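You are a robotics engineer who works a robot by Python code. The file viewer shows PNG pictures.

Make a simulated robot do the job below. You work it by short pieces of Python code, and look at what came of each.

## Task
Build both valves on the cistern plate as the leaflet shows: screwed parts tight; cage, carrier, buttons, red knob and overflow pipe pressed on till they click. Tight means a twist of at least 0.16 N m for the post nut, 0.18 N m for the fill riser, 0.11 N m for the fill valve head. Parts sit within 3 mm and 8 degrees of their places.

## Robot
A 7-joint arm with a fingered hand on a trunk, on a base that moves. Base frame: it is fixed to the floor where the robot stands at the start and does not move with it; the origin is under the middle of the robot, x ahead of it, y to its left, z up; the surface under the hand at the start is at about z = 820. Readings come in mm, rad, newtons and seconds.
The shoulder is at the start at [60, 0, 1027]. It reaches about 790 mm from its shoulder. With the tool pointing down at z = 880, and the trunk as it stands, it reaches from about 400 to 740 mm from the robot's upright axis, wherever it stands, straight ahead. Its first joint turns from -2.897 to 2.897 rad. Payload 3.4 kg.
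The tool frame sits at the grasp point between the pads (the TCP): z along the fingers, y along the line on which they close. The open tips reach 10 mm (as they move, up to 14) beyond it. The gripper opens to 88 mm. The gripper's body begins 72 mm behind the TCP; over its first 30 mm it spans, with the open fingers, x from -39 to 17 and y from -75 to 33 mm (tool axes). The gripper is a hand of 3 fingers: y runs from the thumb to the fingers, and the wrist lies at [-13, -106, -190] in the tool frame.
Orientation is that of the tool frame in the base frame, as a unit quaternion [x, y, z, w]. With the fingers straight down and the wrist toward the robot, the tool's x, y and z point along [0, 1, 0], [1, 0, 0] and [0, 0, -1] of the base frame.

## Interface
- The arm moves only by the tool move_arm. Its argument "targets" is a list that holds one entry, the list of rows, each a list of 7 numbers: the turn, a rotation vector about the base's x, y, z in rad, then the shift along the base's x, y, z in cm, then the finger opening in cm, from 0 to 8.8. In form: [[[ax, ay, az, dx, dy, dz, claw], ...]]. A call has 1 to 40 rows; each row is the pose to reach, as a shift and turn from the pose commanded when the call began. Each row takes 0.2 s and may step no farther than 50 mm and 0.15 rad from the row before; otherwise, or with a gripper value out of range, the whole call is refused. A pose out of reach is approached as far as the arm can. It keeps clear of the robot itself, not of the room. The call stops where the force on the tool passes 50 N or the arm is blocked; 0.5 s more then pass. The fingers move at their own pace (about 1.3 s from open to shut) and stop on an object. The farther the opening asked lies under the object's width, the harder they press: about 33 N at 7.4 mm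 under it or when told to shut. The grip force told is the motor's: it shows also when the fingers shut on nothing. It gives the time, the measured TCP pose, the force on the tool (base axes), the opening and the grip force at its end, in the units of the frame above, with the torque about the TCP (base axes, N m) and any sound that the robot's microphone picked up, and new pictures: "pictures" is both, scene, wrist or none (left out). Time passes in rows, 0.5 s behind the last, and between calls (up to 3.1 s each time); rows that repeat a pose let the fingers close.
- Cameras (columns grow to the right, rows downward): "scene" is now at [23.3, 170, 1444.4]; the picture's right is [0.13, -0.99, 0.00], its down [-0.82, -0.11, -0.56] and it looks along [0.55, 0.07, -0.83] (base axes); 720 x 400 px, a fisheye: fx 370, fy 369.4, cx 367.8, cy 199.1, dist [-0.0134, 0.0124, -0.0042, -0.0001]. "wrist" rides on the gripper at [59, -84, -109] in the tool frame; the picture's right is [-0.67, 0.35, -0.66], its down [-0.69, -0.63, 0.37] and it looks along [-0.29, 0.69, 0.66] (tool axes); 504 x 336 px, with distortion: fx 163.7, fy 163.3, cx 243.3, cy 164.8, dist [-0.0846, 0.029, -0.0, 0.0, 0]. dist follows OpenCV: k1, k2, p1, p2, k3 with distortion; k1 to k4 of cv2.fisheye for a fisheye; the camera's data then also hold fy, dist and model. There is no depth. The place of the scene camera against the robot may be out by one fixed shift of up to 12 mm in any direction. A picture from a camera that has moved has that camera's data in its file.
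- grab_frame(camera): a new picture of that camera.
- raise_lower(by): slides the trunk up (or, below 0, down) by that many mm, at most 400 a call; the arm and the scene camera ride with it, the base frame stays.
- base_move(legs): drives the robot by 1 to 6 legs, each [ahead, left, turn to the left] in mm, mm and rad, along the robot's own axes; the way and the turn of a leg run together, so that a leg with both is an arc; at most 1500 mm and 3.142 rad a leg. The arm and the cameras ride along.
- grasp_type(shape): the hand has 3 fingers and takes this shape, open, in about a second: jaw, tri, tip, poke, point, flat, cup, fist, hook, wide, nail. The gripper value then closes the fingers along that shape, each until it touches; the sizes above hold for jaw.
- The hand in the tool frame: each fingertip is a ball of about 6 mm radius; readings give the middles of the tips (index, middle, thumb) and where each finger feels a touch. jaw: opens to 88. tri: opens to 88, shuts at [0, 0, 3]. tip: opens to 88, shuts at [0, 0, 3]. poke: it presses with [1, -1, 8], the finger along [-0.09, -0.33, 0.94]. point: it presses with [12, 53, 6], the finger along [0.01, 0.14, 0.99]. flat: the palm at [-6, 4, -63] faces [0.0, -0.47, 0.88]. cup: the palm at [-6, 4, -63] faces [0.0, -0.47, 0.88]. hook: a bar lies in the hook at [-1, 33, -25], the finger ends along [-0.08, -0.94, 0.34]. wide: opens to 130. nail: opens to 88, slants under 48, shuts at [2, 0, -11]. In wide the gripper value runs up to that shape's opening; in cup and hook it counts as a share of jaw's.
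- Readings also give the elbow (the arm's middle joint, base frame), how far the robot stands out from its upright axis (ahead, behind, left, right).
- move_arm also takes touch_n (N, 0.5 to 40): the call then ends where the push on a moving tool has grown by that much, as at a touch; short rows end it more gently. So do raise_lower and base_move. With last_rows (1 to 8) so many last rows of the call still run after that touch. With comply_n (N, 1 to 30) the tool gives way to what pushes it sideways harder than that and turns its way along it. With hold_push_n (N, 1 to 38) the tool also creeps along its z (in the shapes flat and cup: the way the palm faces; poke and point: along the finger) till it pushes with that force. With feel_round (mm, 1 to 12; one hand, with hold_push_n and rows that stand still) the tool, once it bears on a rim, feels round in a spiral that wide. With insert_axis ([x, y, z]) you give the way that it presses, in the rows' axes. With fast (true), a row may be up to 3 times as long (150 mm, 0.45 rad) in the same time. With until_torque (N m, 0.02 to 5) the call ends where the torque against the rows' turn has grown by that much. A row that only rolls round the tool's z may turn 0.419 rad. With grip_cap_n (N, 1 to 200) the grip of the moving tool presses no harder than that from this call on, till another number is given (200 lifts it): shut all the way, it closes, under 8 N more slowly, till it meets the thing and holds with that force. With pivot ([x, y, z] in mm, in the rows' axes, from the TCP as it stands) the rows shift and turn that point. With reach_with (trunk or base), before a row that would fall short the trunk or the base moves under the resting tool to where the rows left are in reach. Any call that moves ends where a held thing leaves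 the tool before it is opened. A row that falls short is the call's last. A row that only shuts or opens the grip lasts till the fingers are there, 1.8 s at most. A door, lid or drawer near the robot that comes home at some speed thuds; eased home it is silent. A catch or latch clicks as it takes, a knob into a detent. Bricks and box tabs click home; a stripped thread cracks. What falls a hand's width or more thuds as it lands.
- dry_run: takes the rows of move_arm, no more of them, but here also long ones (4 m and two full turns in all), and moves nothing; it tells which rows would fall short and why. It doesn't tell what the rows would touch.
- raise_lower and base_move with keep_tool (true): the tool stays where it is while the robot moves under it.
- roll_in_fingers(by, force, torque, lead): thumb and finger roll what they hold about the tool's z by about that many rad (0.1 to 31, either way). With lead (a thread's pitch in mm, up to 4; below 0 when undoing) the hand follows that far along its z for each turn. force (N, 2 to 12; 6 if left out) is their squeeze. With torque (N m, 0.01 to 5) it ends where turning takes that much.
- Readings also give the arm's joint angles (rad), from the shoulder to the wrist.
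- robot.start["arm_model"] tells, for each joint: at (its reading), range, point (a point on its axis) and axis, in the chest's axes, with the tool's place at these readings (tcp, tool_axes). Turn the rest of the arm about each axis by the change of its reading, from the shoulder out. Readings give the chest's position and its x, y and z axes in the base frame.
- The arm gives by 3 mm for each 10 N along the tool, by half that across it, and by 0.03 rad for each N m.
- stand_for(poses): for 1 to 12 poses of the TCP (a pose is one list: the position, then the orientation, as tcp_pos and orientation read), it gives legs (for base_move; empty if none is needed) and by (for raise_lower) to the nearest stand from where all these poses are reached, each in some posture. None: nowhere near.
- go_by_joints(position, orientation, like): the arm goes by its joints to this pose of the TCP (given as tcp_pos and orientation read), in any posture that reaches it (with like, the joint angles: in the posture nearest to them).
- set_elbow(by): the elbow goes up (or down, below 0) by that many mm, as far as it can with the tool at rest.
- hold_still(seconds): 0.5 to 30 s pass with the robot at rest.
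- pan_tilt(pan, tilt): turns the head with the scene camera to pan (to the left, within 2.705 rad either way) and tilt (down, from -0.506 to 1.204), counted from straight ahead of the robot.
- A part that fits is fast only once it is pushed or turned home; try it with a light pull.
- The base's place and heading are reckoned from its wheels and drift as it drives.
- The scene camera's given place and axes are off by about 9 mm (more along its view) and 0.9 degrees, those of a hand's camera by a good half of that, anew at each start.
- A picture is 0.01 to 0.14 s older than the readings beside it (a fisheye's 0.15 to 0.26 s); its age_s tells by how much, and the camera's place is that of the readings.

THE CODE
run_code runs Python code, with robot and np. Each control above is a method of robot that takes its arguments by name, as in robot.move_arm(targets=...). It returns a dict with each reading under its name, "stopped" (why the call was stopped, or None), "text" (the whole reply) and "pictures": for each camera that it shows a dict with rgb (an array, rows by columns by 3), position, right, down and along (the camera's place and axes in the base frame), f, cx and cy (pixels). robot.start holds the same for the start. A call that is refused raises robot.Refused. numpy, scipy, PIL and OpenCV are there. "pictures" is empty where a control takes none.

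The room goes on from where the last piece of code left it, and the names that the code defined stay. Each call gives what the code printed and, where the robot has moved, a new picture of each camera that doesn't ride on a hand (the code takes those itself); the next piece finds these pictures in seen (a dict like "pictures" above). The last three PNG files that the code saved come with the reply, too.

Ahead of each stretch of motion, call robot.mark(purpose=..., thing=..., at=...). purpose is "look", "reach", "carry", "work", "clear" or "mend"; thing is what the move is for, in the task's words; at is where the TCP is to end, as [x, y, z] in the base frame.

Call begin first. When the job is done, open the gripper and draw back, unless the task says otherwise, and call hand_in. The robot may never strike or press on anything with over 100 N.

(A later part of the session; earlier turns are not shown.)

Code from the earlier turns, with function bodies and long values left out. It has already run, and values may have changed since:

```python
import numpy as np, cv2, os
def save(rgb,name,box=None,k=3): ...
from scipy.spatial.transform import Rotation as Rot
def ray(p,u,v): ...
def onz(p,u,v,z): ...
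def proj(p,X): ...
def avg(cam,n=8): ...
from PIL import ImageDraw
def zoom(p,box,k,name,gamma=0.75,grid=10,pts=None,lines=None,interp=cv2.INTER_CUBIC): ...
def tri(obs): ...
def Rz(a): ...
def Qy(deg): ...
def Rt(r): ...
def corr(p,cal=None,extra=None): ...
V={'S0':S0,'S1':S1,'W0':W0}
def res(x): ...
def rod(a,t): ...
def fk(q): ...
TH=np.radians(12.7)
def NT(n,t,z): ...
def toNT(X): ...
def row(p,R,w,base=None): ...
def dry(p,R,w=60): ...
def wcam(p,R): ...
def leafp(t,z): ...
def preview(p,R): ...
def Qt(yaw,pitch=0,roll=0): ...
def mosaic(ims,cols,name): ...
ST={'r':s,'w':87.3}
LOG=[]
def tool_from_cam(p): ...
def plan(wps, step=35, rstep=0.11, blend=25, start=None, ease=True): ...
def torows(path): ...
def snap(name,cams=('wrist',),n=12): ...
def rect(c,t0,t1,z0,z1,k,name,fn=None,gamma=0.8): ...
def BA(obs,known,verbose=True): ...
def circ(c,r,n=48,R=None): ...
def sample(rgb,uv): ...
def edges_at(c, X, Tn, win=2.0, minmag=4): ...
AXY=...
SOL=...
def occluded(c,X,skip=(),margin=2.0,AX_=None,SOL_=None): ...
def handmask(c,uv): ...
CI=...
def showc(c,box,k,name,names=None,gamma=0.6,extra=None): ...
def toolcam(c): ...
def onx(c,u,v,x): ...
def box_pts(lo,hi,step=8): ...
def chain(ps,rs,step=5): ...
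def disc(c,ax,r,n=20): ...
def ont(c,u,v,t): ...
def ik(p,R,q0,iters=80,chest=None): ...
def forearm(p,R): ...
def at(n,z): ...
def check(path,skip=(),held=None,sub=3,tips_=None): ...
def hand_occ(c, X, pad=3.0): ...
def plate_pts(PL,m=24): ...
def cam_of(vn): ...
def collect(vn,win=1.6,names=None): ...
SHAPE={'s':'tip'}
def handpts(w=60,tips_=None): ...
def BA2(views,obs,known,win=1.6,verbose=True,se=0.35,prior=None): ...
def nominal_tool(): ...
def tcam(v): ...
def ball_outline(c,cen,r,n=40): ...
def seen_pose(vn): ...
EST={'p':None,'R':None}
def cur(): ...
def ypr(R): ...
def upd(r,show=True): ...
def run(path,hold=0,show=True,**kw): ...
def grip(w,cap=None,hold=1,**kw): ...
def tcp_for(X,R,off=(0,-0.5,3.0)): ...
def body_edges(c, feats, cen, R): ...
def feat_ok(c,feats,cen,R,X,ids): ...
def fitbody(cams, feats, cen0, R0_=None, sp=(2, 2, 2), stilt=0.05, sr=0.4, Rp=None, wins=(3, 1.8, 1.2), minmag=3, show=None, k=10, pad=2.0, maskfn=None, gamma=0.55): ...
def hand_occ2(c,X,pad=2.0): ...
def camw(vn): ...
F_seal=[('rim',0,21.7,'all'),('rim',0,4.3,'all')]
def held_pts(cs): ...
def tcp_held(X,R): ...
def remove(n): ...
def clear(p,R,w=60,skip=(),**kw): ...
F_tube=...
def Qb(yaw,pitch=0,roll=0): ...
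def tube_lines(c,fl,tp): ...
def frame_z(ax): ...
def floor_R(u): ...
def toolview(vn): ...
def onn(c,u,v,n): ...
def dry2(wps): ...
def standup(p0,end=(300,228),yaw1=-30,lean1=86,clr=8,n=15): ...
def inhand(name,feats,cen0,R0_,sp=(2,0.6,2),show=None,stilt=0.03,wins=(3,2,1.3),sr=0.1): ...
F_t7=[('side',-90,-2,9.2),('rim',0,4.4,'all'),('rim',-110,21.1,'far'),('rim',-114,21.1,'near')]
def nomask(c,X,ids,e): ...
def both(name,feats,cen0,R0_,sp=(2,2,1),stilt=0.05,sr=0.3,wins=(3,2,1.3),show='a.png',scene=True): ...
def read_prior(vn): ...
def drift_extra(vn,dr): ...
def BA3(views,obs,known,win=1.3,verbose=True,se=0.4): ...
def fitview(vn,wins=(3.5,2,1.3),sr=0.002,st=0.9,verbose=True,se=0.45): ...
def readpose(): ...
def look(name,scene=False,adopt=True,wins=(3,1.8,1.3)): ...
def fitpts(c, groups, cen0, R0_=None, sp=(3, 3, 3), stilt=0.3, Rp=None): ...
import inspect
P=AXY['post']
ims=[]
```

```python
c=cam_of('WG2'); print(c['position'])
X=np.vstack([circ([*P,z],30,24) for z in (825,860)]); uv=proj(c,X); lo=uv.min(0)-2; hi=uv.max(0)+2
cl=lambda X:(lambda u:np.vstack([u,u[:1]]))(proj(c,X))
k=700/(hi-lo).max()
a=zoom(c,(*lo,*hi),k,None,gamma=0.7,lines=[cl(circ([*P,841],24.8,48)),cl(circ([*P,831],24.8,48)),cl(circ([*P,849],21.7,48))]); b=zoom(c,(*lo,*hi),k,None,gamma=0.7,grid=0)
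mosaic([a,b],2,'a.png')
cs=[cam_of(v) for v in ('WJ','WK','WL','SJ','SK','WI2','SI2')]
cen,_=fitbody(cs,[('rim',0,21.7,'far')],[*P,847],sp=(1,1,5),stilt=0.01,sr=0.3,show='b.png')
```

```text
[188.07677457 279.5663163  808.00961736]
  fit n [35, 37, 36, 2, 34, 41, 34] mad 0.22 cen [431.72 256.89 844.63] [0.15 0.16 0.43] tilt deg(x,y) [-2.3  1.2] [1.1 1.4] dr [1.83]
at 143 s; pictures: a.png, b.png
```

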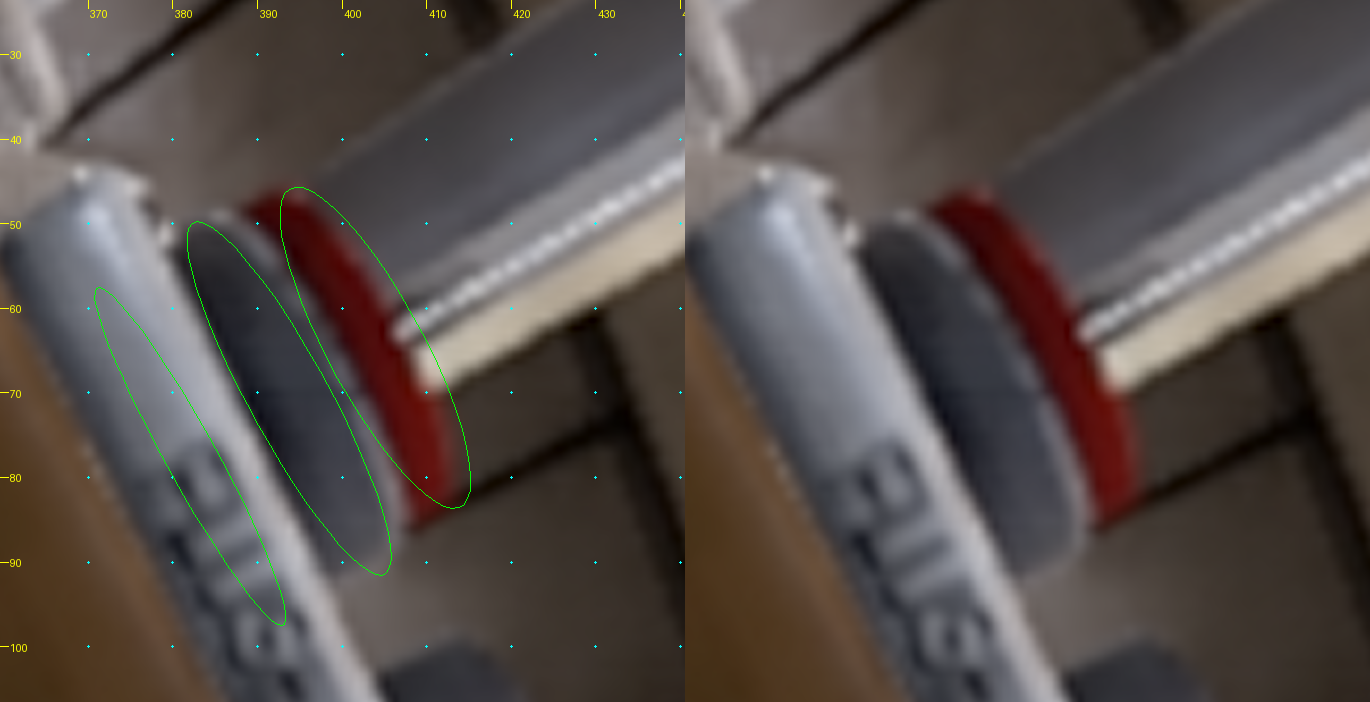

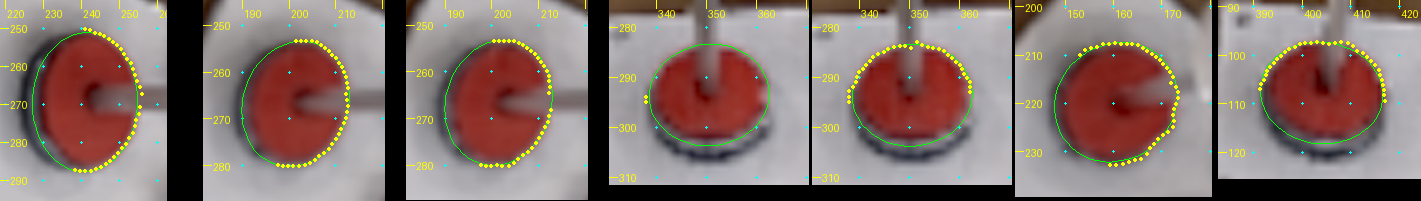

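```python
SOL['seat']=[(25,831,843.5),(22,843,848)]; SOL['piston']=[(9.3,848,962.5),(21,848,853)]
p0,R0c=cur(); yt=Rz(TH+np.radians(-45.6)).apply([1,0,0]); xt=np.array([-yt[1],yt[0],0])
cen=np.array([433.2,257.5,966.0]); ax=np.array([0.189,0.205,0.96]); ax/=np.linalg.norm(ax)
ex=xt-ax*(xt@ax); ex/=np.linalg.norm(ex); edge=cen-4*ax+9.7*ex; print('low edge',edge, (edge[:2]-P)@xt[:2])
def rot_about(p,R,piv,rv):
    Q=Rot.from_rotvec(rv); return piv+Q.apply(p-piv),Q*R
sh=np.array([0,0,1.2])-0.5*yt; W=[(p0+sh,R0c,40)]
sh=sh-1.5*xt; W.append((p0+sh,R0c,40))
for a in (4,8,12):
    p,R=rot_about(p0+sh,R0c,edge+sh,yt*np.radians(a)); W.append((p,R,40))
print(ypr(R), Rot.from_rotvec(yt*np.radians(12)).apply(ax))
for k in (1,2,3): W.append((p+[0,0,-2.0*k]+0.2*k*xt,R,40))
print([w[0].round(1) for w in W])
print(check(W,skip=('post','piston','seat')))
pb=W[-1][0].copy(); pb[2]=890
print(dry2([W[-1],(pb,R,40)])); print(clear(pb,R,54,top=6)); print(clear(pb,Qt(-45,0,28),54,top=6))
```

```text
low edge [437.39934236 264.58165827 959.49572142] 9.496064222203373
[-45.62  -0.16  39.83] [0.0773487  0.03238486 0.996478  ]
[array([431.2, 255.2, 966.7]), array([430.4, 254. , 966.7]), array([430.2, 253.6, 965.9]), array([430. , 253.3, 965. ]), array([429.8, 253.1, 964.2]), array([429.9, 253.3, 962.2]), array([430.1, 253.5, 960.2]), array([430.2, 253.6, 958.2])]
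rows 8 D 271 312 [('riser', (62.1, 7)), ('osock', (101.2, 7)), ('rsock', (103.9, 7)), ('plate', (117.8, 7)), ('table', (129.1, 7))] | every row is in reach
(62.1, True)
every row is in reach
([('piston', 15.0), ('post', 20.3), ('seat', 35.4), ('osock', 38.1), ('rsock', 44.5), ('plate', 49.6)], 262)
([('piston', 11.2), ('post', 16.5), ('seat', 35.2), ('osock', 37.9), ('plate', 49.4), ('rsock', 51.6)], 293)
at 143 s; pictures: scene
```

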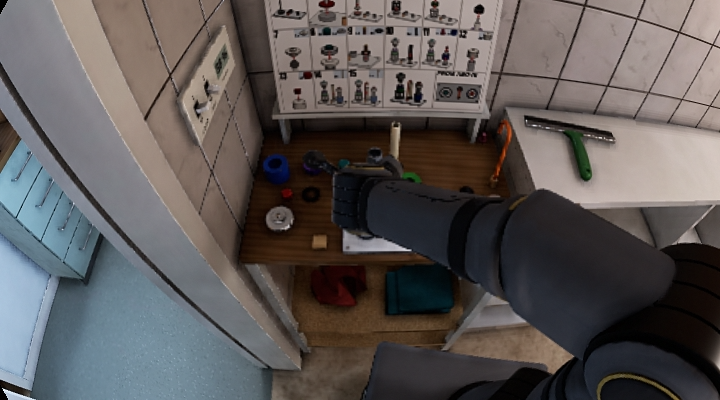

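```python
robot.mark(purpose='carry',thing='cage',at=[float(v) for v in W[-1][0]])
r=run(W,touch_n=4)
c=look('Q2',adopt=False)
zoom(V['WQ2'],(190,155,290,265),8,'a.png',gamma=0.5)
```

```text
t 145.3 stop: None | tcp [430.61542556 253.70187517 957.        ] ypr [-45.45  -0.06  39.93] F [0.8, 0.2, 0.3] T [-0.01, 0.02, 0.0] w 54.2 g 4.6
   > touch: [[-0.1, 27.6, 3.9], -, [-0.2, -29.6, 3.5]]
   > joints allow a turn about the tool's z of: [1.047, -0.349]
   q [-0.862, -0.075, 0.002, 2.419, 1.621, -0.553, -0.183] chest z 1025.1 tips [[-0.9, 30.7, 4.4], [-7.6, -1.5, -48.0], [-0.4, -34.2, 3.2]]
   read-est [ 0.5  0.1 -1.2] [0.0025 0.0005 0.003 ]
  WQ2 n 225 13 mad 0.16 rot [0.0009 0.0005 0.0016] tr [0.3 0.3 0. ] [0.37 0.37 0.23]
  seen [430.  254.3 958. ] [-45.42   0.06  39.94] seen-est [-0.17  0.66 -0.24] [0.0037 0.0022 0.0034] seen-read [-0.6  0.6  1. ]
at 145 s; pictures: scene, a.png
```

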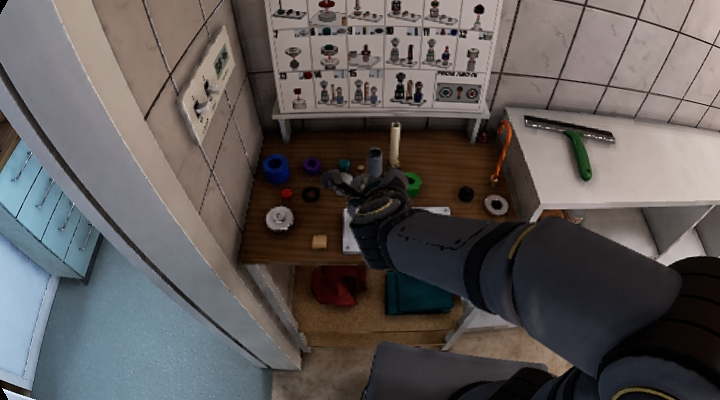

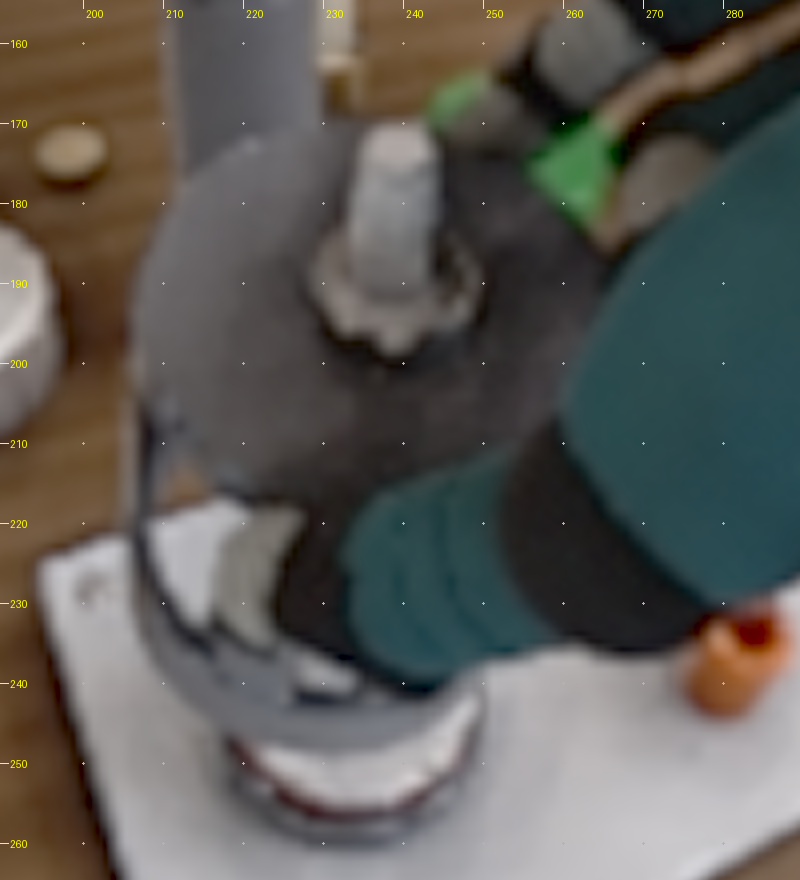

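```python
c=camw('WQ2')
cen,Rb=fitbody([c],[('rim',0,28.8,'far'),('rim',-62,28.8,'near')],[*P,959.5],sp=(0.6,0.6,2),stilt=0.1,sr=0.2,show='a.png')
ax=Rb.apply([0,0,1]); foot=cen-62*ax; print(foot,(foot[:2]-P)@xt[:2],(foot[:2]-P)@yt[:2], (cen[:2]-P)@xt[:2],(cen[:2]-P)@yt[:2])
p,R=seen_pose('WQ2'); print('in tool',R.inv().apply(cen-p),R.inv().apply(ax))
```

```text
fit n [34] mad 0.3 cen [432.69 256.81 956.2 ] [0.87 0.31 1.06] tilt deg(x,y) [-0.7  0.6] [0.4 0.8] dr [-0.56 -0.05]
[433.41705462 256.14035156 894.2035026 ] 0.24549847447265616 1.4098119580637998 0.41461137461880276 0.4351771458817236
in tool [1.62034976 0.9057968  3.64602499] [ 0.64403526 -0.01676913 -0.76481199]
at 145 s; pictures: a.png
```

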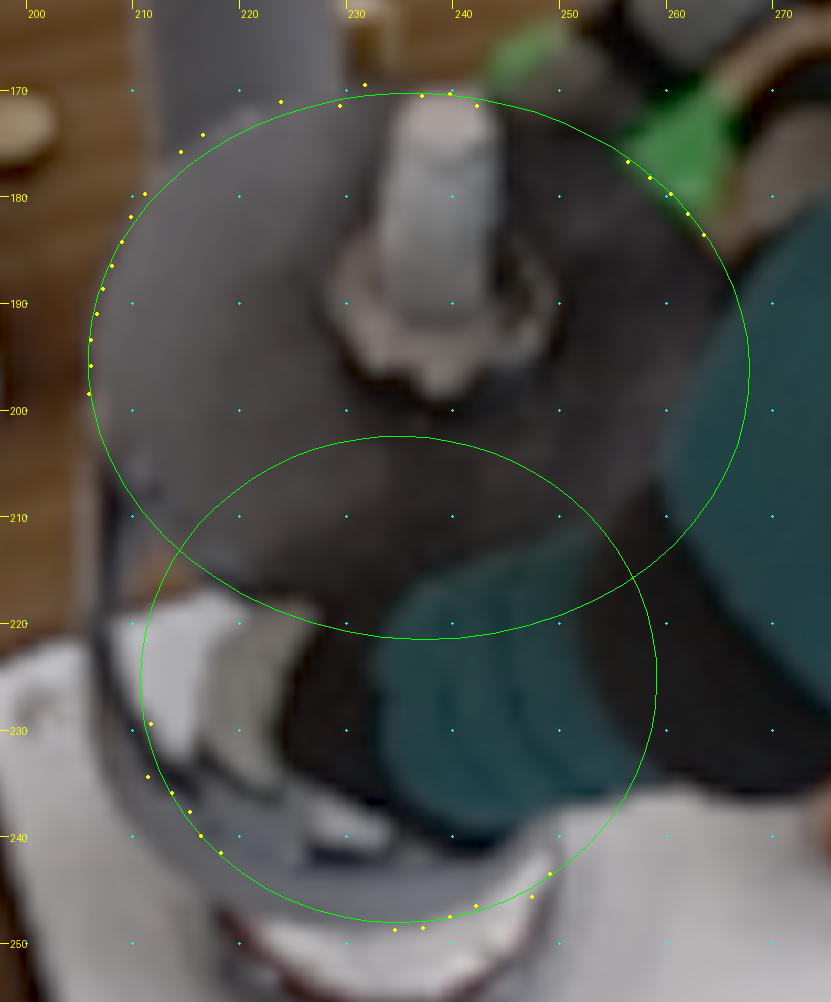

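```python
cen,Rb=fitpts(c,[((0,28.6),[(206,196),(208,185),(213,177),(223,171),(232,169.7),(256,177),(263,183.5),(212,212),(219,216.5)]),((-62,28.6),[(206.5,232),(209,238),(214,244),(219,247),(226,248.8),(234,249),(241,246.8),(246,242.5),(248.5,238.5)])],[*P,959],sp=(1,1,3))
ax=Rb.apply([0,0,1]); foot=cen-62*ax; print(foot,(foot[:2]-P)@xt[:2],(foot[:2]-P)@yt[:2], (cen[:2]-P)@xt[:2],(cen[:2]-P)@yt[:2])
print('in tool',R.inv().apply(cen-p),R.inv().apply(ax))
cl=lambda X:(lambda u:np.vstack([u,u[:1]]))(proj(c,X))
zoom(c,(195,160,280,265),9,'a.png',gamma=0.5,lines=[cl(circ(cen,28.6,64,Rb)),cl(circ(foot,28.6,64,Rb)),cl(circ([*P,962.5],9.2,48)),cl(circ([*P,983],4,48))])
```

```text
rms 0.83 cen [430.8 256.6 957.8] axis [-0.035 -0.104  0.994]
[433.01143768 263.02880511 896.21773038] 5.808860148340177 -2.6723840468450075 -0.7594084578667057 -1.000772542131585
in tool [ 1.78232393 -0.53554129  1.63085715] [ 0.55688097  0.02558039 -0.83019831]
at 145 s; pictures: a.png
```

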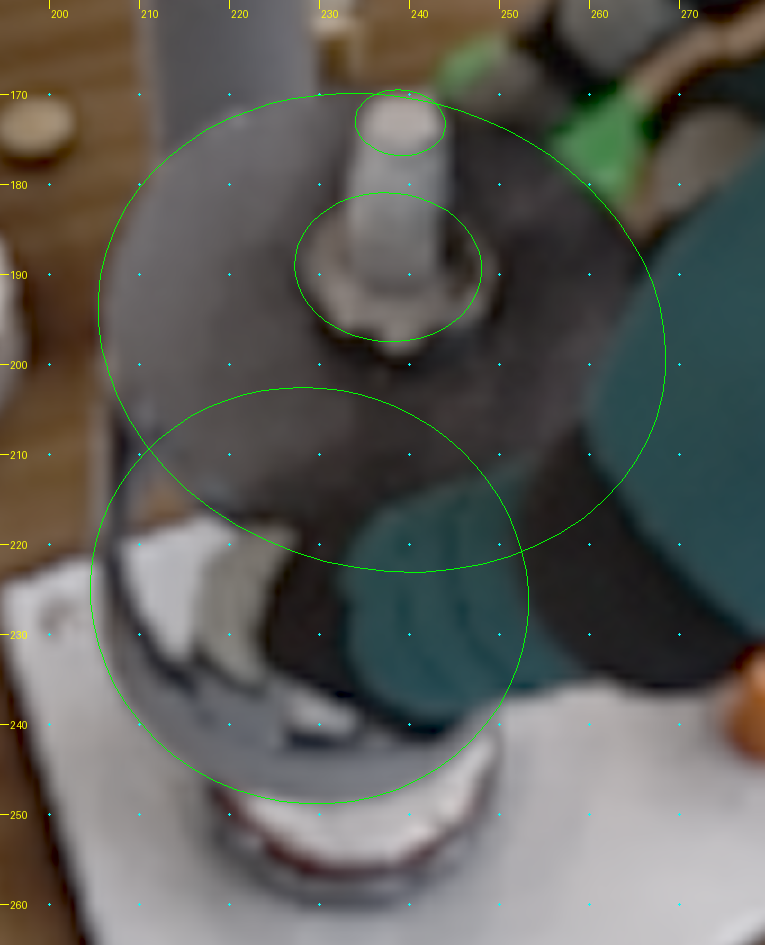

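```python
EST['p'],EST['R']=seen_pose('WQ2'); p0,R0c=cur()
axc=np.array([-0.04,-0.10,0.994]); axc/=np.linalg.norm(axc)
rv=np.cross(axc,[0,0,1.])*0.95
p1,R1=rot_about(p0,R0c,cen,rv); p1=p1+0.5*xt+0.5*yt+[0,0,-38]
path=plan([(p1,R1,40)],step=6,ease=False); print(ypr(R1),p1); ok=check(path,skip=('piston',))
robot.mark(purpose='carry',thing='cage',at=[float(v) for v in p1])
r=run(path,touch_n=3)
c=look('R2',adopt=False,scene=True)
zoom(V['WR2'],(190,140,290,275),7,'a.png',gamma=0.5)
```

```text
[-45.37  -1.05  34.18] [430.69343289 254.45615642 920.20364236]
rows 7 D 271 279 [('post', (15.5, 6)), ('riser', (60.2, 6)), ('seat', (63.7, 6)), ('osock', (66.7, 6)), ('rsock', (73.8, 6))] | every row is in reach
t 147.3 stop: None | tcp [432.11542556 254.70187517 920.7       ] ypr [-45.47  -1.14  34.11] F [0.8, 0.0, 0.4] T [0.0, 0.01, -0.04] w 54.2 g 4.7
   > touch: [[0.1, 26.6, 4.5], -, [-1.2, -30.3, 3.2]]
   > joints allow a turn about the tool's z of: [4.887, -0.524]
   q [-0.862, 0.058, 0.012, 2.382, 1.609, -0.583, -0.185] chest z 1025.1 tips [[-0.9, 30.7, 4.4], [-7.6, -1.5, -48.0], [-0.4, -34.2, 3.2]]
   read-est [1.4 0.2 0.5] [-0.002  -0.0005 -0.0017]
  WR2 n 237 13 mad 0.19 rot [0.0015 0.0012 0.0012] tr [ 0.4 -0.3  0.2] [0.31 0.32 0.26]
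  seen [431.9 254.4 919.9] [-45.36  -0.93  34.12] seen-est [ 1.17 -0.01 -0.27] [0.0002 0.0025 0.0001] seen-read [-0.2 -0.3 -0.8]
at 148 s; pictures: scene, a.png
```

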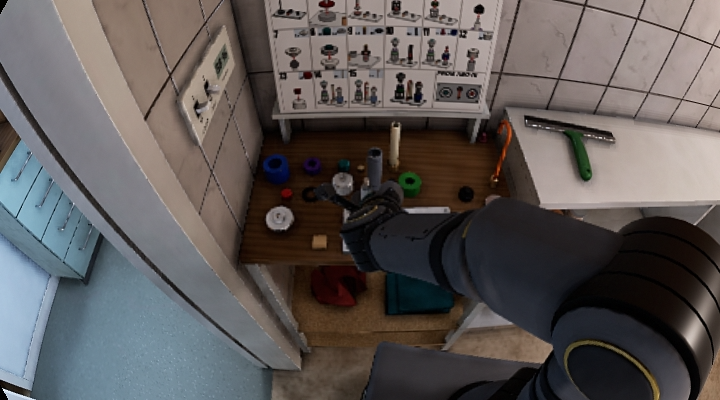

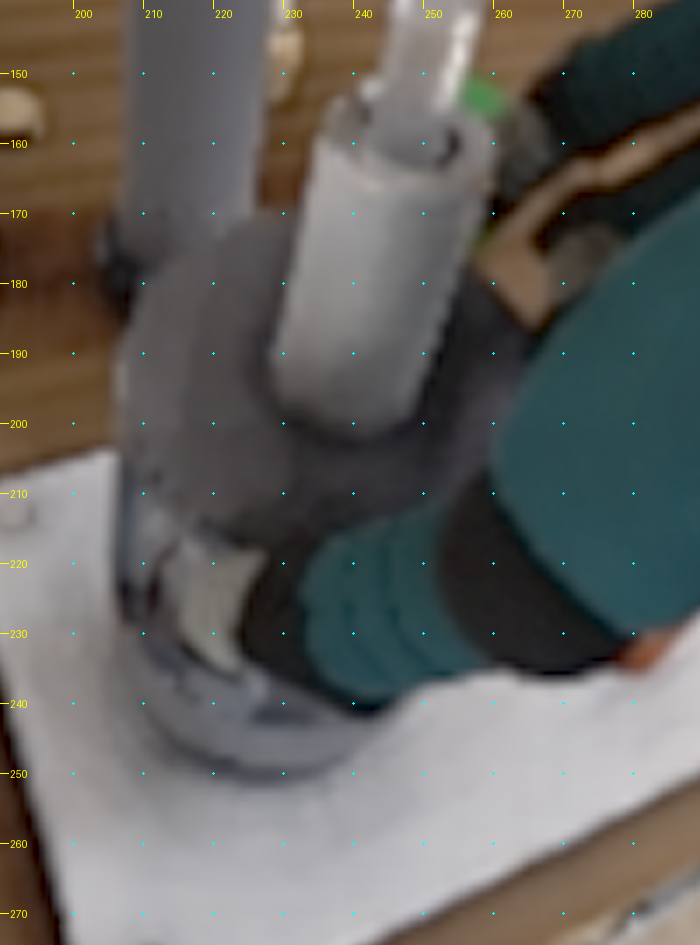

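```python
c=camw('WR2'); cl=lambda X:(lambda u:np.vstack([u,u[:1]]))(proj(c,X))
a=zoom(c,(200,205,256,258),13,None,gamma=0.8,lines=[cl(circ([*P,858],28.6,64)),cl(circ([*P,832],24.8,64))]); b=zoom(c,(200,205,256,258),13,None,gamma=1.0,grid=0)
mosaic([a,b],2,'a.png')
zoom(c,(195,160,280,265),9,'b.png',gamma=0.6,lines=[cl(circ([*P,920],28.6,64)),cl(circ([*P,858],28.6,64)),cl(circ([*P,962.5],9.2,48))])
```

```text
at 148 s; pictures: a.png, b.png
```

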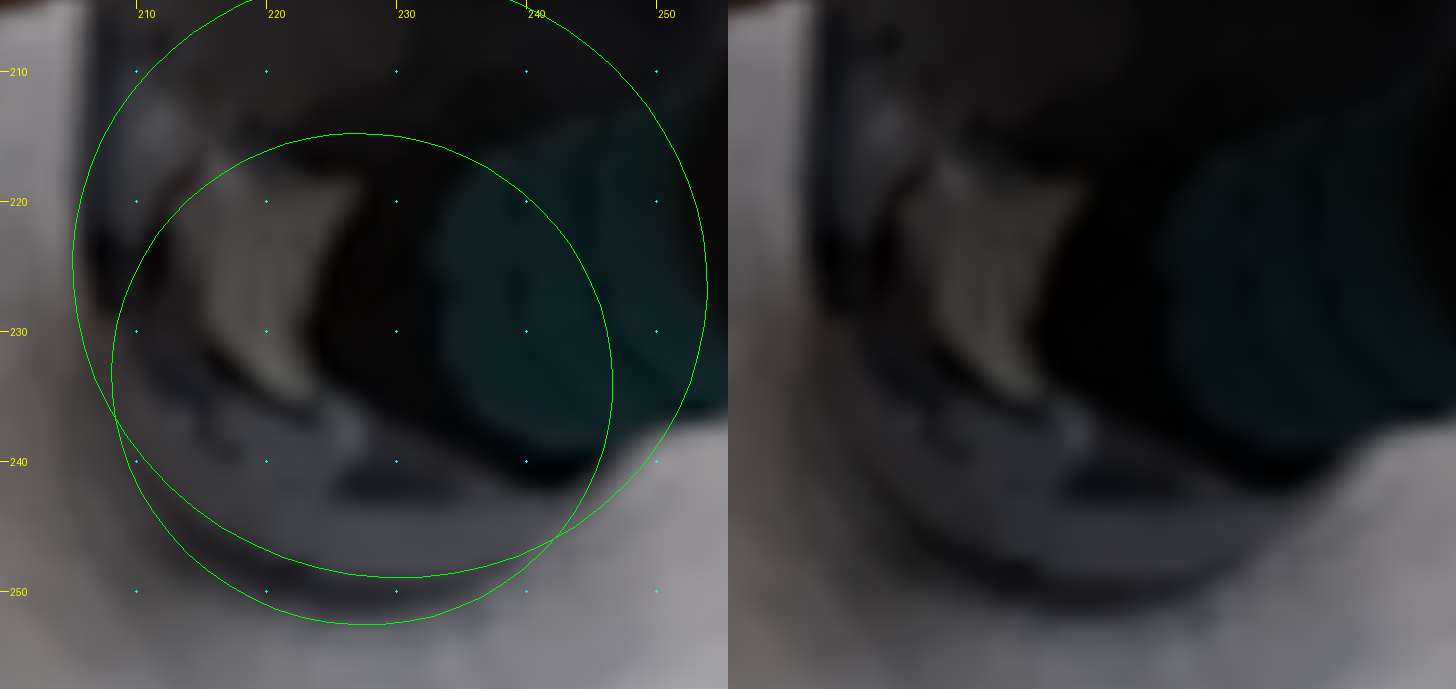

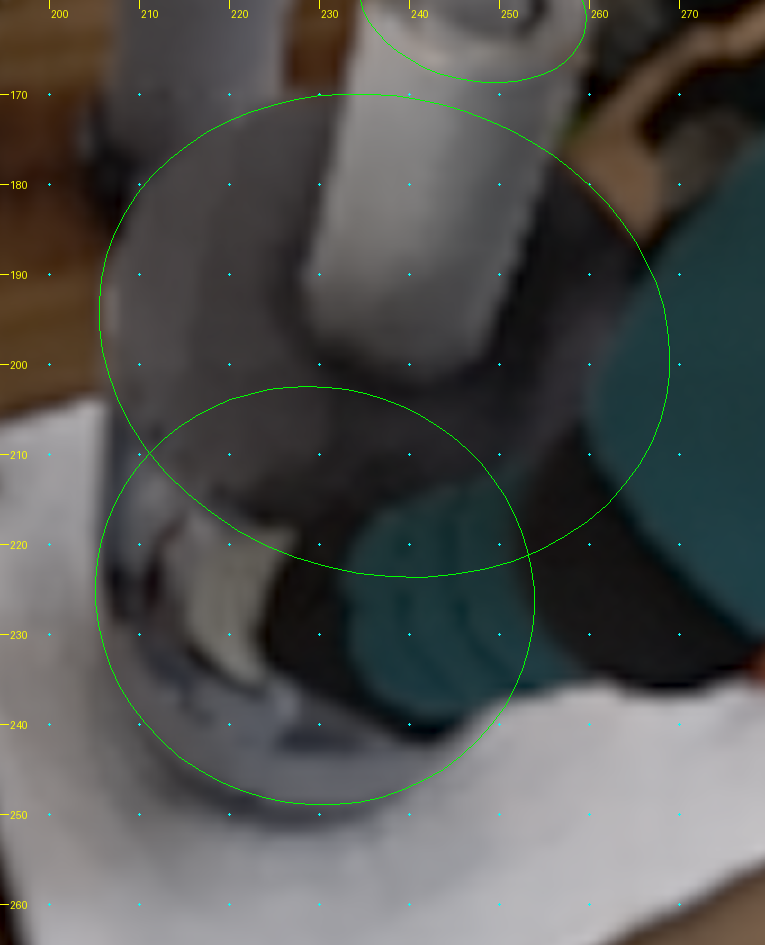

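```python
p0,R0c=cur(); p1=p0+[0,0,-29]
path=plan([(p1,R0c,40)],step=3,ease=False)
robot.mark(purpose='carry',thing='cage',at=[float(v) for v in p1+[0,0,3]])
r=run(path,touch_n=3)
c=look('S2',adopt=True,scene=True)
c=camw('WS2'); p,R=cur()
zoom(c,(195,150,285,265),8,'a.png',gamma=0.6,lines=[cl(circ([*P,p[2]],28.6,64)),cl(circ([*P,p[2]-62],28.6,64)),cl(circ([*P,962.5],9.2,48))])
```

```text
t 150.6 stop: stopped in row 10: the force on the tool changed by as much as was asked; the commanded pose now lies on the row's line, as far along as the tool got | tcp [431.31542556 253.50187517 894.2       ] ypr [-45.44  -1.04  34.16] F [-0.7, 0.4, -0.1] T [-0.02, -0.04, 0.0] w 53.3 g 5.1
   > touch: [[0.4, 27.4, 3.6], -, [0.8, -29.9, 4.0]]
   > joints allow a turn about the tool's z of: [4.887, -0.524]
   > heard: snap
   > stopped in row 10: the force on the tool changed by as much as was asked; the commanded pose now lies on the row's line, as far along as the tool got
   q [-0.862, 0.145, 0.014, 2.395, 1.454, -0.588, -0.002] chest z 1025.1 tips [[0.1, 29.7, 4.1], [-7.6, -1.5, -48.0], [0.1, -34.0, 3.2]]
  WS2 n 223 13 mad 0.19 rot [-0.0011  0.0012  0.0007] tr [ 1.4  0.7 -0.2] [0.28 0.31 0.26]
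  seen [431.6 254.5 893.4] [-45.36  -1.02  34.04] seen-est [ 0.25  1.02 -0.8 ] [-0.0015  0.0013  0.0014] seen-read [ 0.2  1.  -0.8]
at 151 s; pictures: scene, a.png
```

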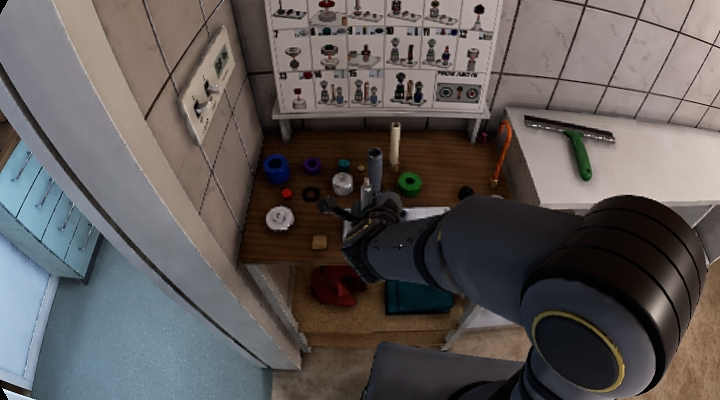

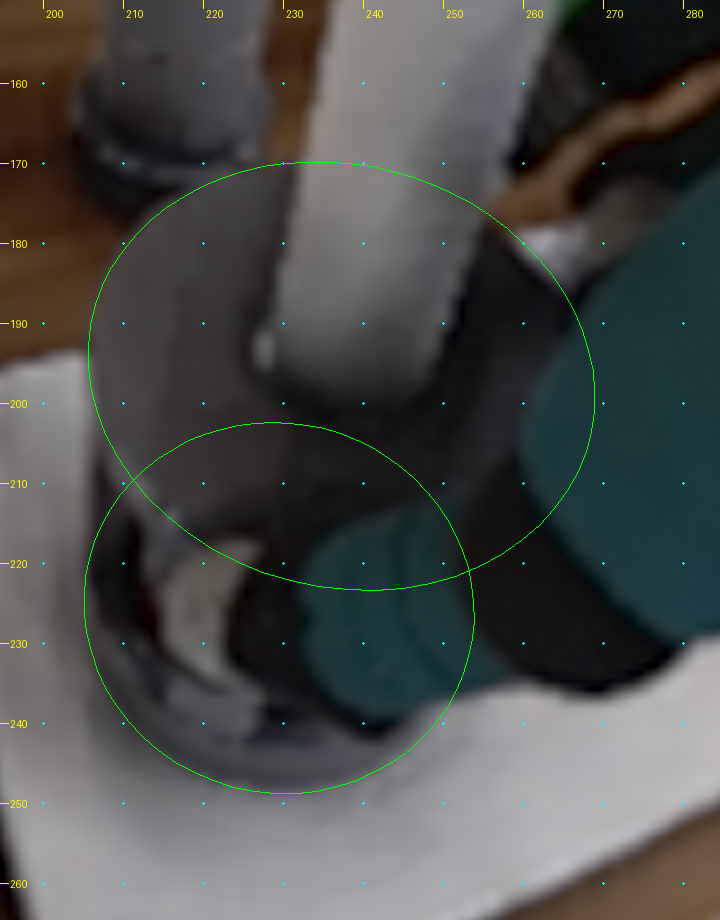

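```python
p0,R0c=cur()
robot.mark(purpose='work',thing='cage',at=[float(v) for v in p0+[0,0,2]])
r=run([(p0+[0,0,k],R0c,40) for k in (1,2,3)],touch_n=2.0)
SOL['cage2']=[(28.8,832,894.5)]; AXY['cage2']=P.copy()
for n in ('green','purple'): print(n,AXY[n],[CI[k] for k in CI if k.startswith(n)])
```

```text
t 152.0 stop: stopped in row 3: the force on the tool changed by as much as was asked; the commanded pose now lies on the row's line, as far along as the tool got | tcp [430.11542556 254.30187517 895.1       ] ypr [-45.29  -0.92  34.1 ] F [0.8, 0.4, -3.0] T [0.0, 0.04, -0.01] w 53.4 g 5.0
   > touch: [[-0.1, 26.1, 4.4], -, [0.3, -29.3, 3.5]]
   > joints allow a turn about the tool's z of: [4.887, -0.524]
   > stopped in row 3: the force on the tool changed by as much as was asked; the commanded pose now lies on the row's line, as far along as the tool got
   q [-0.862, 0.141, 0.014, 2.395, 1.463, -0.588, -0.01] chest z 1025.1 tips [[0.1, 29.7, 4.1], [-7.6, -1.5, -48.0], [-0.7, -34.6, 3.2]]
green [556.52361416 192.07008371] [['green', 845.5023114165128, 9.670892322558782], ['green', 845.935618509514, 23.49949651275445]]
purple [566.8462097  408.58864802] [['purple', 836.7926978242755, 9.181053855682531], ['purple', 837.144445974273, 18.70615148321241]]
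at 152 s; pictures: scene
```

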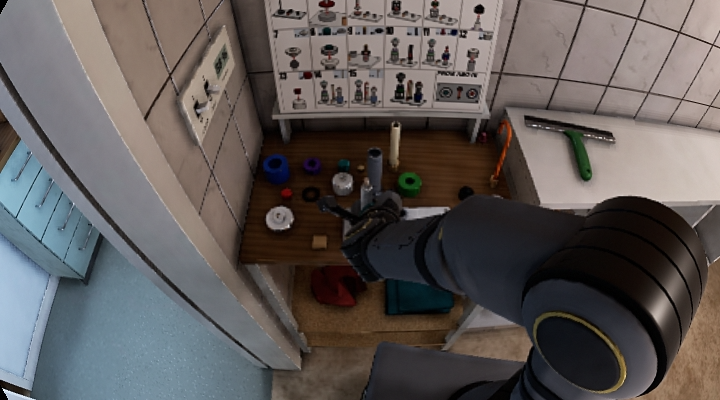

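```python
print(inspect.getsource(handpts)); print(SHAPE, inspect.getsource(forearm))
SHAPE['s']='jaw'
for yaw in (-60,-45,-30,-15):
  for lean in (0,12,20,28):
    R=Qt(yaw,0,lean); pg=tcp_for(at('green',836),R,(-1.5,0,3)); pp=tcp_for([*P,910],R,(-1.5,0,3))
    print(yaw,lean,clear(pg,R,66,skip=('green',)),clear(pp,R,47,top=2))
SHAPE['s']='tip'
```

```text
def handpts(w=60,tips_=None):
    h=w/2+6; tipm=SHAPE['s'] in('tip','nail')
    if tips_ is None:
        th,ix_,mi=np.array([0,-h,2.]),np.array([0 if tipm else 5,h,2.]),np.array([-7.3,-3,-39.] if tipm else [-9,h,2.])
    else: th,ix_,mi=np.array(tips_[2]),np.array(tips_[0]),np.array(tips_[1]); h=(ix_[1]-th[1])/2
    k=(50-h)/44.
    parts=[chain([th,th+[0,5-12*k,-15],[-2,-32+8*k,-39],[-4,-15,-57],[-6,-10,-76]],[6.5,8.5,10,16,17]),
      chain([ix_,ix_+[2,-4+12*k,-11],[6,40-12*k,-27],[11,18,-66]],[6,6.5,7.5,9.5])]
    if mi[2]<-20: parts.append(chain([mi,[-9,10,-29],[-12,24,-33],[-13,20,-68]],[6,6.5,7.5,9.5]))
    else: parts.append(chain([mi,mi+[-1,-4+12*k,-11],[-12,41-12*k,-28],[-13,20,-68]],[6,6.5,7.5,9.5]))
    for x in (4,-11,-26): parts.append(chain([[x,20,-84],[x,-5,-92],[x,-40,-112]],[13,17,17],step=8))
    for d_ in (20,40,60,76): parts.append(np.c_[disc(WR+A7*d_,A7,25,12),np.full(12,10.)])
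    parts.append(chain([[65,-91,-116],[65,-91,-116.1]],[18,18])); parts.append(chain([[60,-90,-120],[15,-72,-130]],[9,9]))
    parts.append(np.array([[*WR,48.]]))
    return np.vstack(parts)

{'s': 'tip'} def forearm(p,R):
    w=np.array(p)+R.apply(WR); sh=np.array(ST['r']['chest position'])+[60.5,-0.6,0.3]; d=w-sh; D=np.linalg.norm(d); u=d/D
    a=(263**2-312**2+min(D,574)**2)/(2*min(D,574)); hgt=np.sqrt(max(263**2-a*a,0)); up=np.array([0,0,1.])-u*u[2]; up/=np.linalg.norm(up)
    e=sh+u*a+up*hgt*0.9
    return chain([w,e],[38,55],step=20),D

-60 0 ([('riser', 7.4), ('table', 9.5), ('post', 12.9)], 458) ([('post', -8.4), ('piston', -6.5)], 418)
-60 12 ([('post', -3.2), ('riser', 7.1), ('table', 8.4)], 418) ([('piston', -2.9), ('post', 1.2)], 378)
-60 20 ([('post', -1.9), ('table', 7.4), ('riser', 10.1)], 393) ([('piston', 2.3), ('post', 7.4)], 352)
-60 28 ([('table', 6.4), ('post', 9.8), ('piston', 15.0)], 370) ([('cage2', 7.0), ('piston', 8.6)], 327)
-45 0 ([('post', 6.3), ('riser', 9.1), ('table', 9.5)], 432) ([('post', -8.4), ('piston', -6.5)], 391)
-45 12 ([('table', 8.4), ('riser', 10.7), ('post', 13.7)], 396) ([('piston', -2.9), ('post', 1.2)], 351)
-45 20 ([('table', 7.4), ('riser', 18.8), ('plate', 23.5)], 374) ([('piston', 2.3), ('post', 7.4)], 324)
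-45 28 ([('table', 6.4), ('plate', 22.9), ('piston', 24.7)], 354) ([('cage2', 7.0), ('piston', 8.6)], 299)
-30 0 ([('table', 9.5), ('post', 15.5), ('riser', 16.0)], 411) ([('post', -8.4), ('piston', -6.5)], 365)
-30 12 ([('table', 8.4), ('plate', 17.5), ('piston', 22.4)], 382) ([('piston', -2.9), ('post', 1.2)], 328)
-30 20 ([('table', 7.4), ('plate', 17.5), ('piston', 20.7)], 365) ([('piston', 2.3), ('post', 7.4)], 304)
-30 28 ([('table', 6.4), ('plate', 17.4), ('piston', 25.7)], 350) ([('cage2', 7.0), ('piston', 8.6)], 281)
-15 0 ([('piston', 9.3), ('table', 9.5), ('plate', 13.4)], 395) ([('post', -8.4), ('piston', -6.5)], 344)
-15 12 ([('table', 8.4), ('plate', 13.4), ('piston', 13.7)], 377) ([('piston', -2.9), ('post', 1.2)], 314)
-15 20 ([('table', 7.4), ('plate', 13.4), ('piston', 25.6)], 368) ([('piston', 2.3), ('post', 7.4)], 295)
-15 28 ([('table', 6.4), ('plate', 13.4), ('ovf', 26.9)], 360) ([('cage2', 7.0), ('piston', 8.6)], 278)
at 152 s; pictures: none, as the robot has not moved
```

```python
RG=Qt(-45,0,28); yt=Rz(TH+np.radians(-45)).apply([1,0,0]); xt=np.array([-yt[1],yt[0],0])
pg=tcp_for(at('green',837),RG,(-1.5,0,3)); pre=pg-RG.apply([0,0,45])
p0,R0c=cur()
path=[(p0,R0c,70)]
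ST_w=ST['w']; ST['w']=70
path+=plan([(p0-38*xt+[0,0,30],R0c,76),(p0-45*xt+70*yt+[0,0,30],RG,84),(pre,RG,88)],step=30,blend=22,start=(p0,R0c)); ST['w']=ST_w
print(check(path,skip=('cage2',))); 
for q in path: print(q[0].round(),clear(*q,top=2))
```

```text
rows 10 D 250 335 [('piston', (12.6, 0)), ('post', (17.9, 0)), ('osock', (25.1, 8)), ('green', (36.8, 9)), ('seat', (39.4, 0))] | every row is in reach
(12.6, True)
[430. 254. 895.] ([('cage2', 5.1), ('piston', 12.6)], 276)
[424. 244. 904.] ([('cage2', 10.9), ('piston', 24.0)], 265)
[416. 226. 919.] ([('cage2', 26.0), ('piston', 36.4)], 250)
[427. 209. 925.] ([('cage2', 28.0), ('piston', 32.5)], 250)
[449. 192. 925.] ([('cage2', 26.3), ('piston', 29.1)], 263)
[471. 180. 920.] ([('cage2', 25.4), ('piston', 34.0)], 278)
[495. 177. 908.] ([('cage2', 24.4), ('piston', 41.4)], 295)
[519. 176. 895.] ([('osock', 31.7), ('post', 34.5)], 313)
[537. 175. 885.] ([('osock', 25.1), ('post', 33.6)], 328)
[545. 174. 880.] ([('osock', 26.0), ('post', 35.9)], 335)
at 152 s; pictures: scene
```

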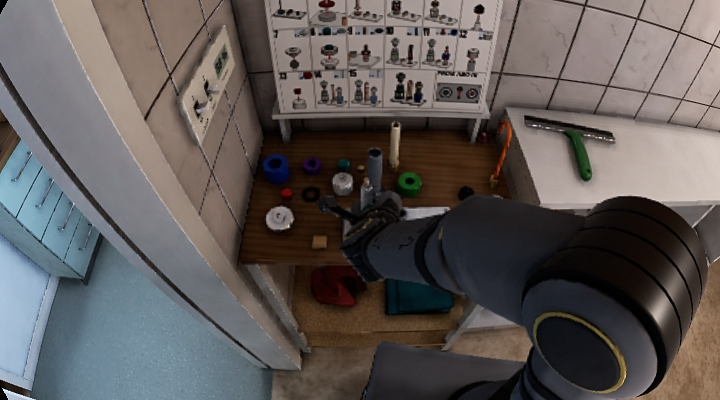

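```python
robot.mark(purpose='reach',thing='green ring',at=[float(v) for v in pg])
r=run(path)
r=upd(robot.grasp_type(shape='jaw')); SHAPE['s']='jaw'; ST['w']=88
F_green=[('rim',0,9.7,'all'),('rim',0,23.5,'far')]
c=look('T2',scene=True)
cs=[camw('WT2')]
cen,Rb=fitbody(cs,F_green,at('green',845.7),sp=(2,2,0.3),stilt=0.005,sr=0.3,show='a.png')
zoom(V['WT2'],(0,0,504,336),2.5,'b.png',grid=50,gamma=0.6)
```

```text
t 155.4 stop: None | tcp [547.01542556 173.80187517 878.2       ] ypr [-44.98  -0.02  27.87] F [0.6, -0.3, -0.9] T [0.03, 0.0, 0.0] w 83.1 g 0.1
   > joints allow a turn about the tool's z of: [0.0, 0.0]
   q [-0.614, 0.328, -0.183, 2.145, 1.382, -0.271, -0.286] chest z 1025.1 tips [[0.0, 47.5, 3.0], [-7.2, -3.5, -40.5], [0.2, -50.5, 0.9]]
   read-est [ 1.8 -0.3 -1.9] [-0.002   0.0009  0.0004]
t 156.3 stop: None | tcp [547.01542556 173.90187517 878.1       ] ypr [-44.98  -0.02  27.87] F [0.1, -0.1, 0.7] T [-0.06, -0.02, 0.02] w 81.0 g 0.0
   q [-0.614, 0.328, -0.183, 2.145, 1.379, -0.272, -0.283] chest z 1025.1 tips [[5.1, 48.5, 2.7], [-8.8, 45.2, 3.2], [0.2, -50.5, 0.9]]
  WT2 n 235 9 mad 0.27 rot [0.0027 0.0045 0.0034] tr [1.3 0.3 1. ] [0.11 0.11 0.06]
  seen [547.1 174.7 878.7] [-44.84   0.26  27.9 ] seen-est [ 1.96  0.56 -1.39] [0.001  0.0047 0.0027] seen-read [0.1 0.8 0.6]
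  fit n [68] mad 0.16 cen [556.41 192.19 845.73] [0.19 0.1  0.3 ] tilt deg(x,y) [ 0.1 -0.1] [0.3 0.3] dr [0.14 0.19]
at 156 s; pictures: scene, a.png, b.png
```

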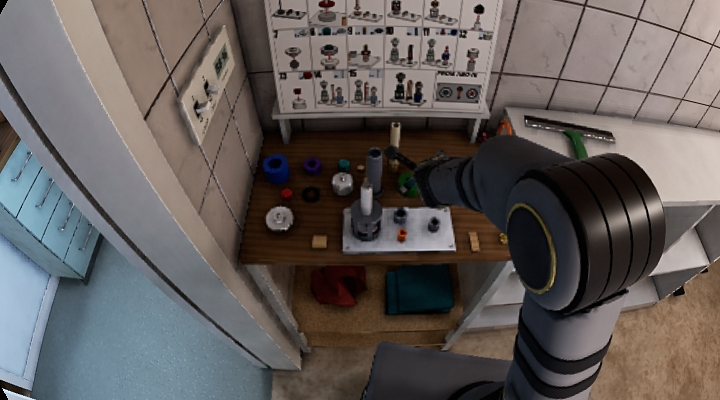

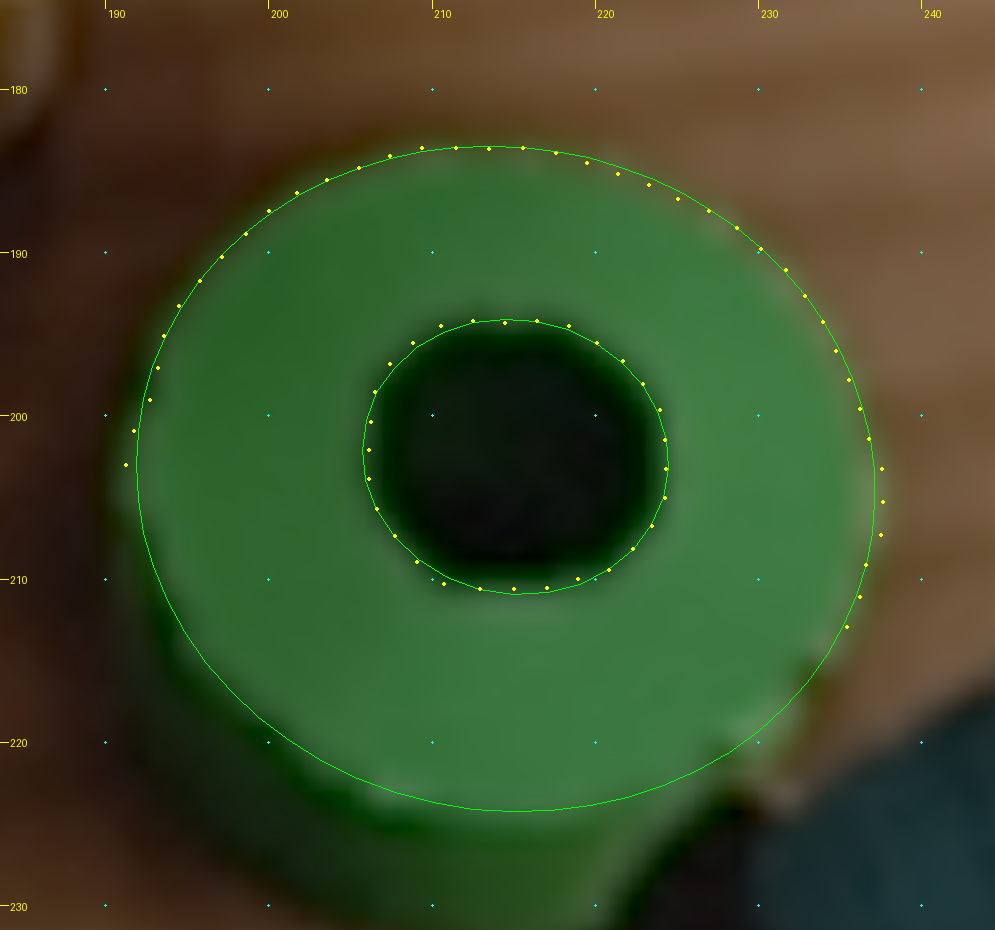

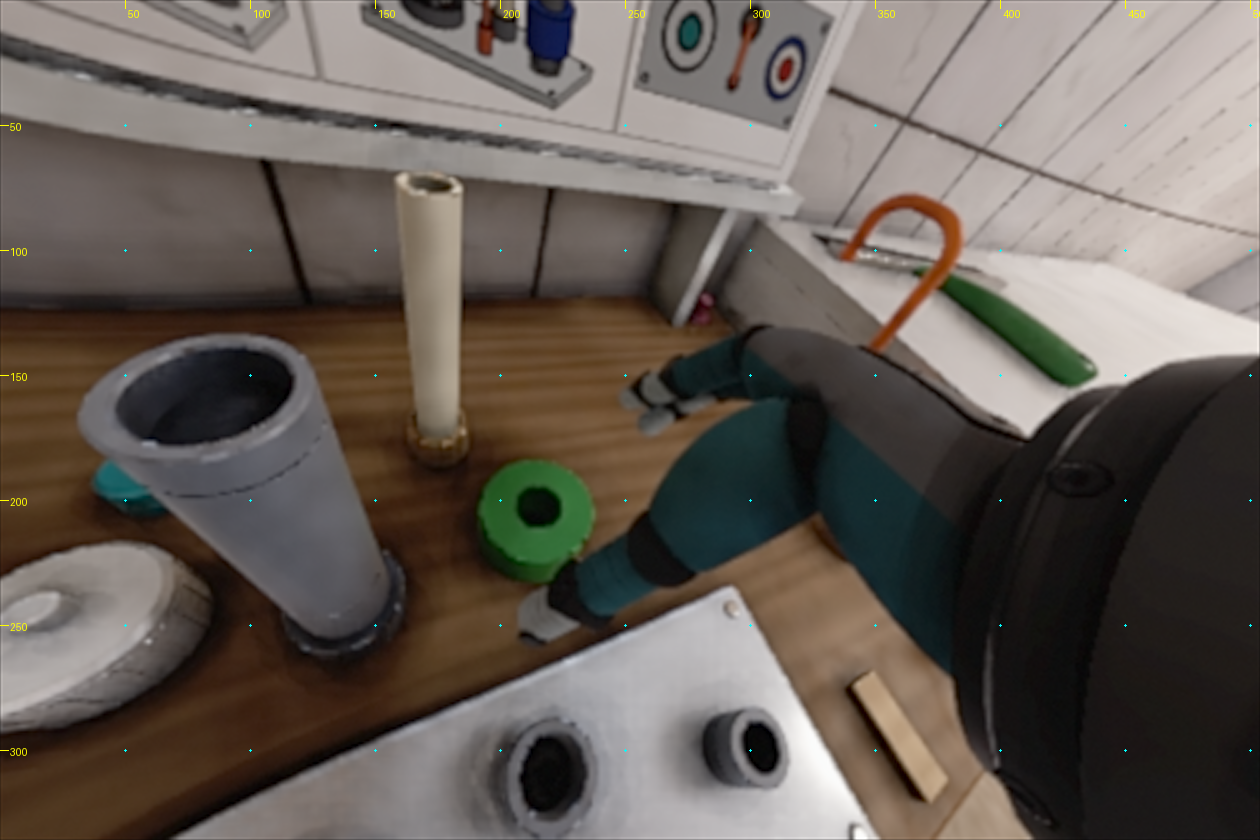

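```python
AXY['green']=cen[:2].copy()
pg=tcp_for(at('green',837),RG,(-1.5,1.0,3))
path=plan([(pg,RG,62)],step=22); print(check(path,skip=('green',)))
r=run(path)
r=grip(35,cap=6,hold=0)
look('U2')
cen,Rb=fitbody([camw('WU2')],F_green,at('green',845.7),sp=(2,2,0.3),stilt=0.02,sr=0.3,show='a.png')
p,R=cur(); HELD={'p':R.inv().apply(cen-p),'R':R.inv()*Rb}; print(HELD['p'],HELD['R'].apply([0,0,1]))
```

```text
rows 4 D 339 353 [('table', (7.4, 3)), ('plate', (23.0, 2)), ('piston', (23.9, 3)), ('osock', (25.7, 0)), ('riser', (25.7, 3))] | every row is in reach
(7.4, True)
t 157.9 stop: None | tcp [555.61542556 191.80187517 840.1       ] ypr [-45.06  -0.37  28.06] F [0.4, 0.2, 0.3] T [-0.02, -0.02, 0.01] w 66.8 g 0.4
   > joints allow a turn about the tool's z of: [0.0, 0.0]
   q [-0.592, 0.482, -0.12, 2.077, 1.171, -0.328, -0.033] chest z 1025.1 tips [[4.6, 37.3, 4.3], [-8.5, 36.8, 2.5], [0.3, -38.9, 2.5]]
   read-est [ 0.1 -0.8 -0.3] [-0.0026 -0.006  -0.0011]
t 159.4 stop: None | tcp [555.61542556 191.60187517 840.6       ] ypr [-45.05  -0.32  27.96] F [-0.5, -0.2, 0.1] T [-0.02, -0.02, 0.02] w 41.0 g 6.5
   > mean force: [0.05, -0.09, 0.18]
   > touch: [[4.7, 20.5, 2.1], [-9.3, 19.8, 3.6], [0.1, -25.8, 2.0]]
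   > joints allow a turn about the tool's z of: [0.0, 0.0]
   q [-0.593, 0.48, -0.122, 2.077, 1.176, -0.326, -0.037] chest z 1025.1 tips [[4.5, 23.4, 3.2], [-8.5, 23.5, 2.8], [0.0, -31.1, 2.2]]
   read-est [ 0.1 -1.   0.2] [-0.0036 -0.0043 -0.0009]
  WU2 n 165 9 mad 0.39 rot [ 0.0001 -0.0021  0.0003] tr [ 0.3 -0.1  0.5] [0.09 0.07 0.04]
  seen [555.5 191.9 841.8] [-45.04  -0.44  28.11] seen-est [-0.04 -0.74  1.42] [-0.0025 -0.0075 -0.0007] seen-read [-0.1  0.3  1.2]
  fit n [49] mad 0.21 cen [554.47 192.74 845.72] [0.23 0.16 0.3 ] tilt deg(x,y) [-0.9 -0.2] [0.7 0.8] dr [0.47 0.13]
[ 2.01039834 -1.25930429 -3.41973601] [ 0.46069394 -0.00298577 -0.88755404]
at 159 s; pictures: scene, a.png
```

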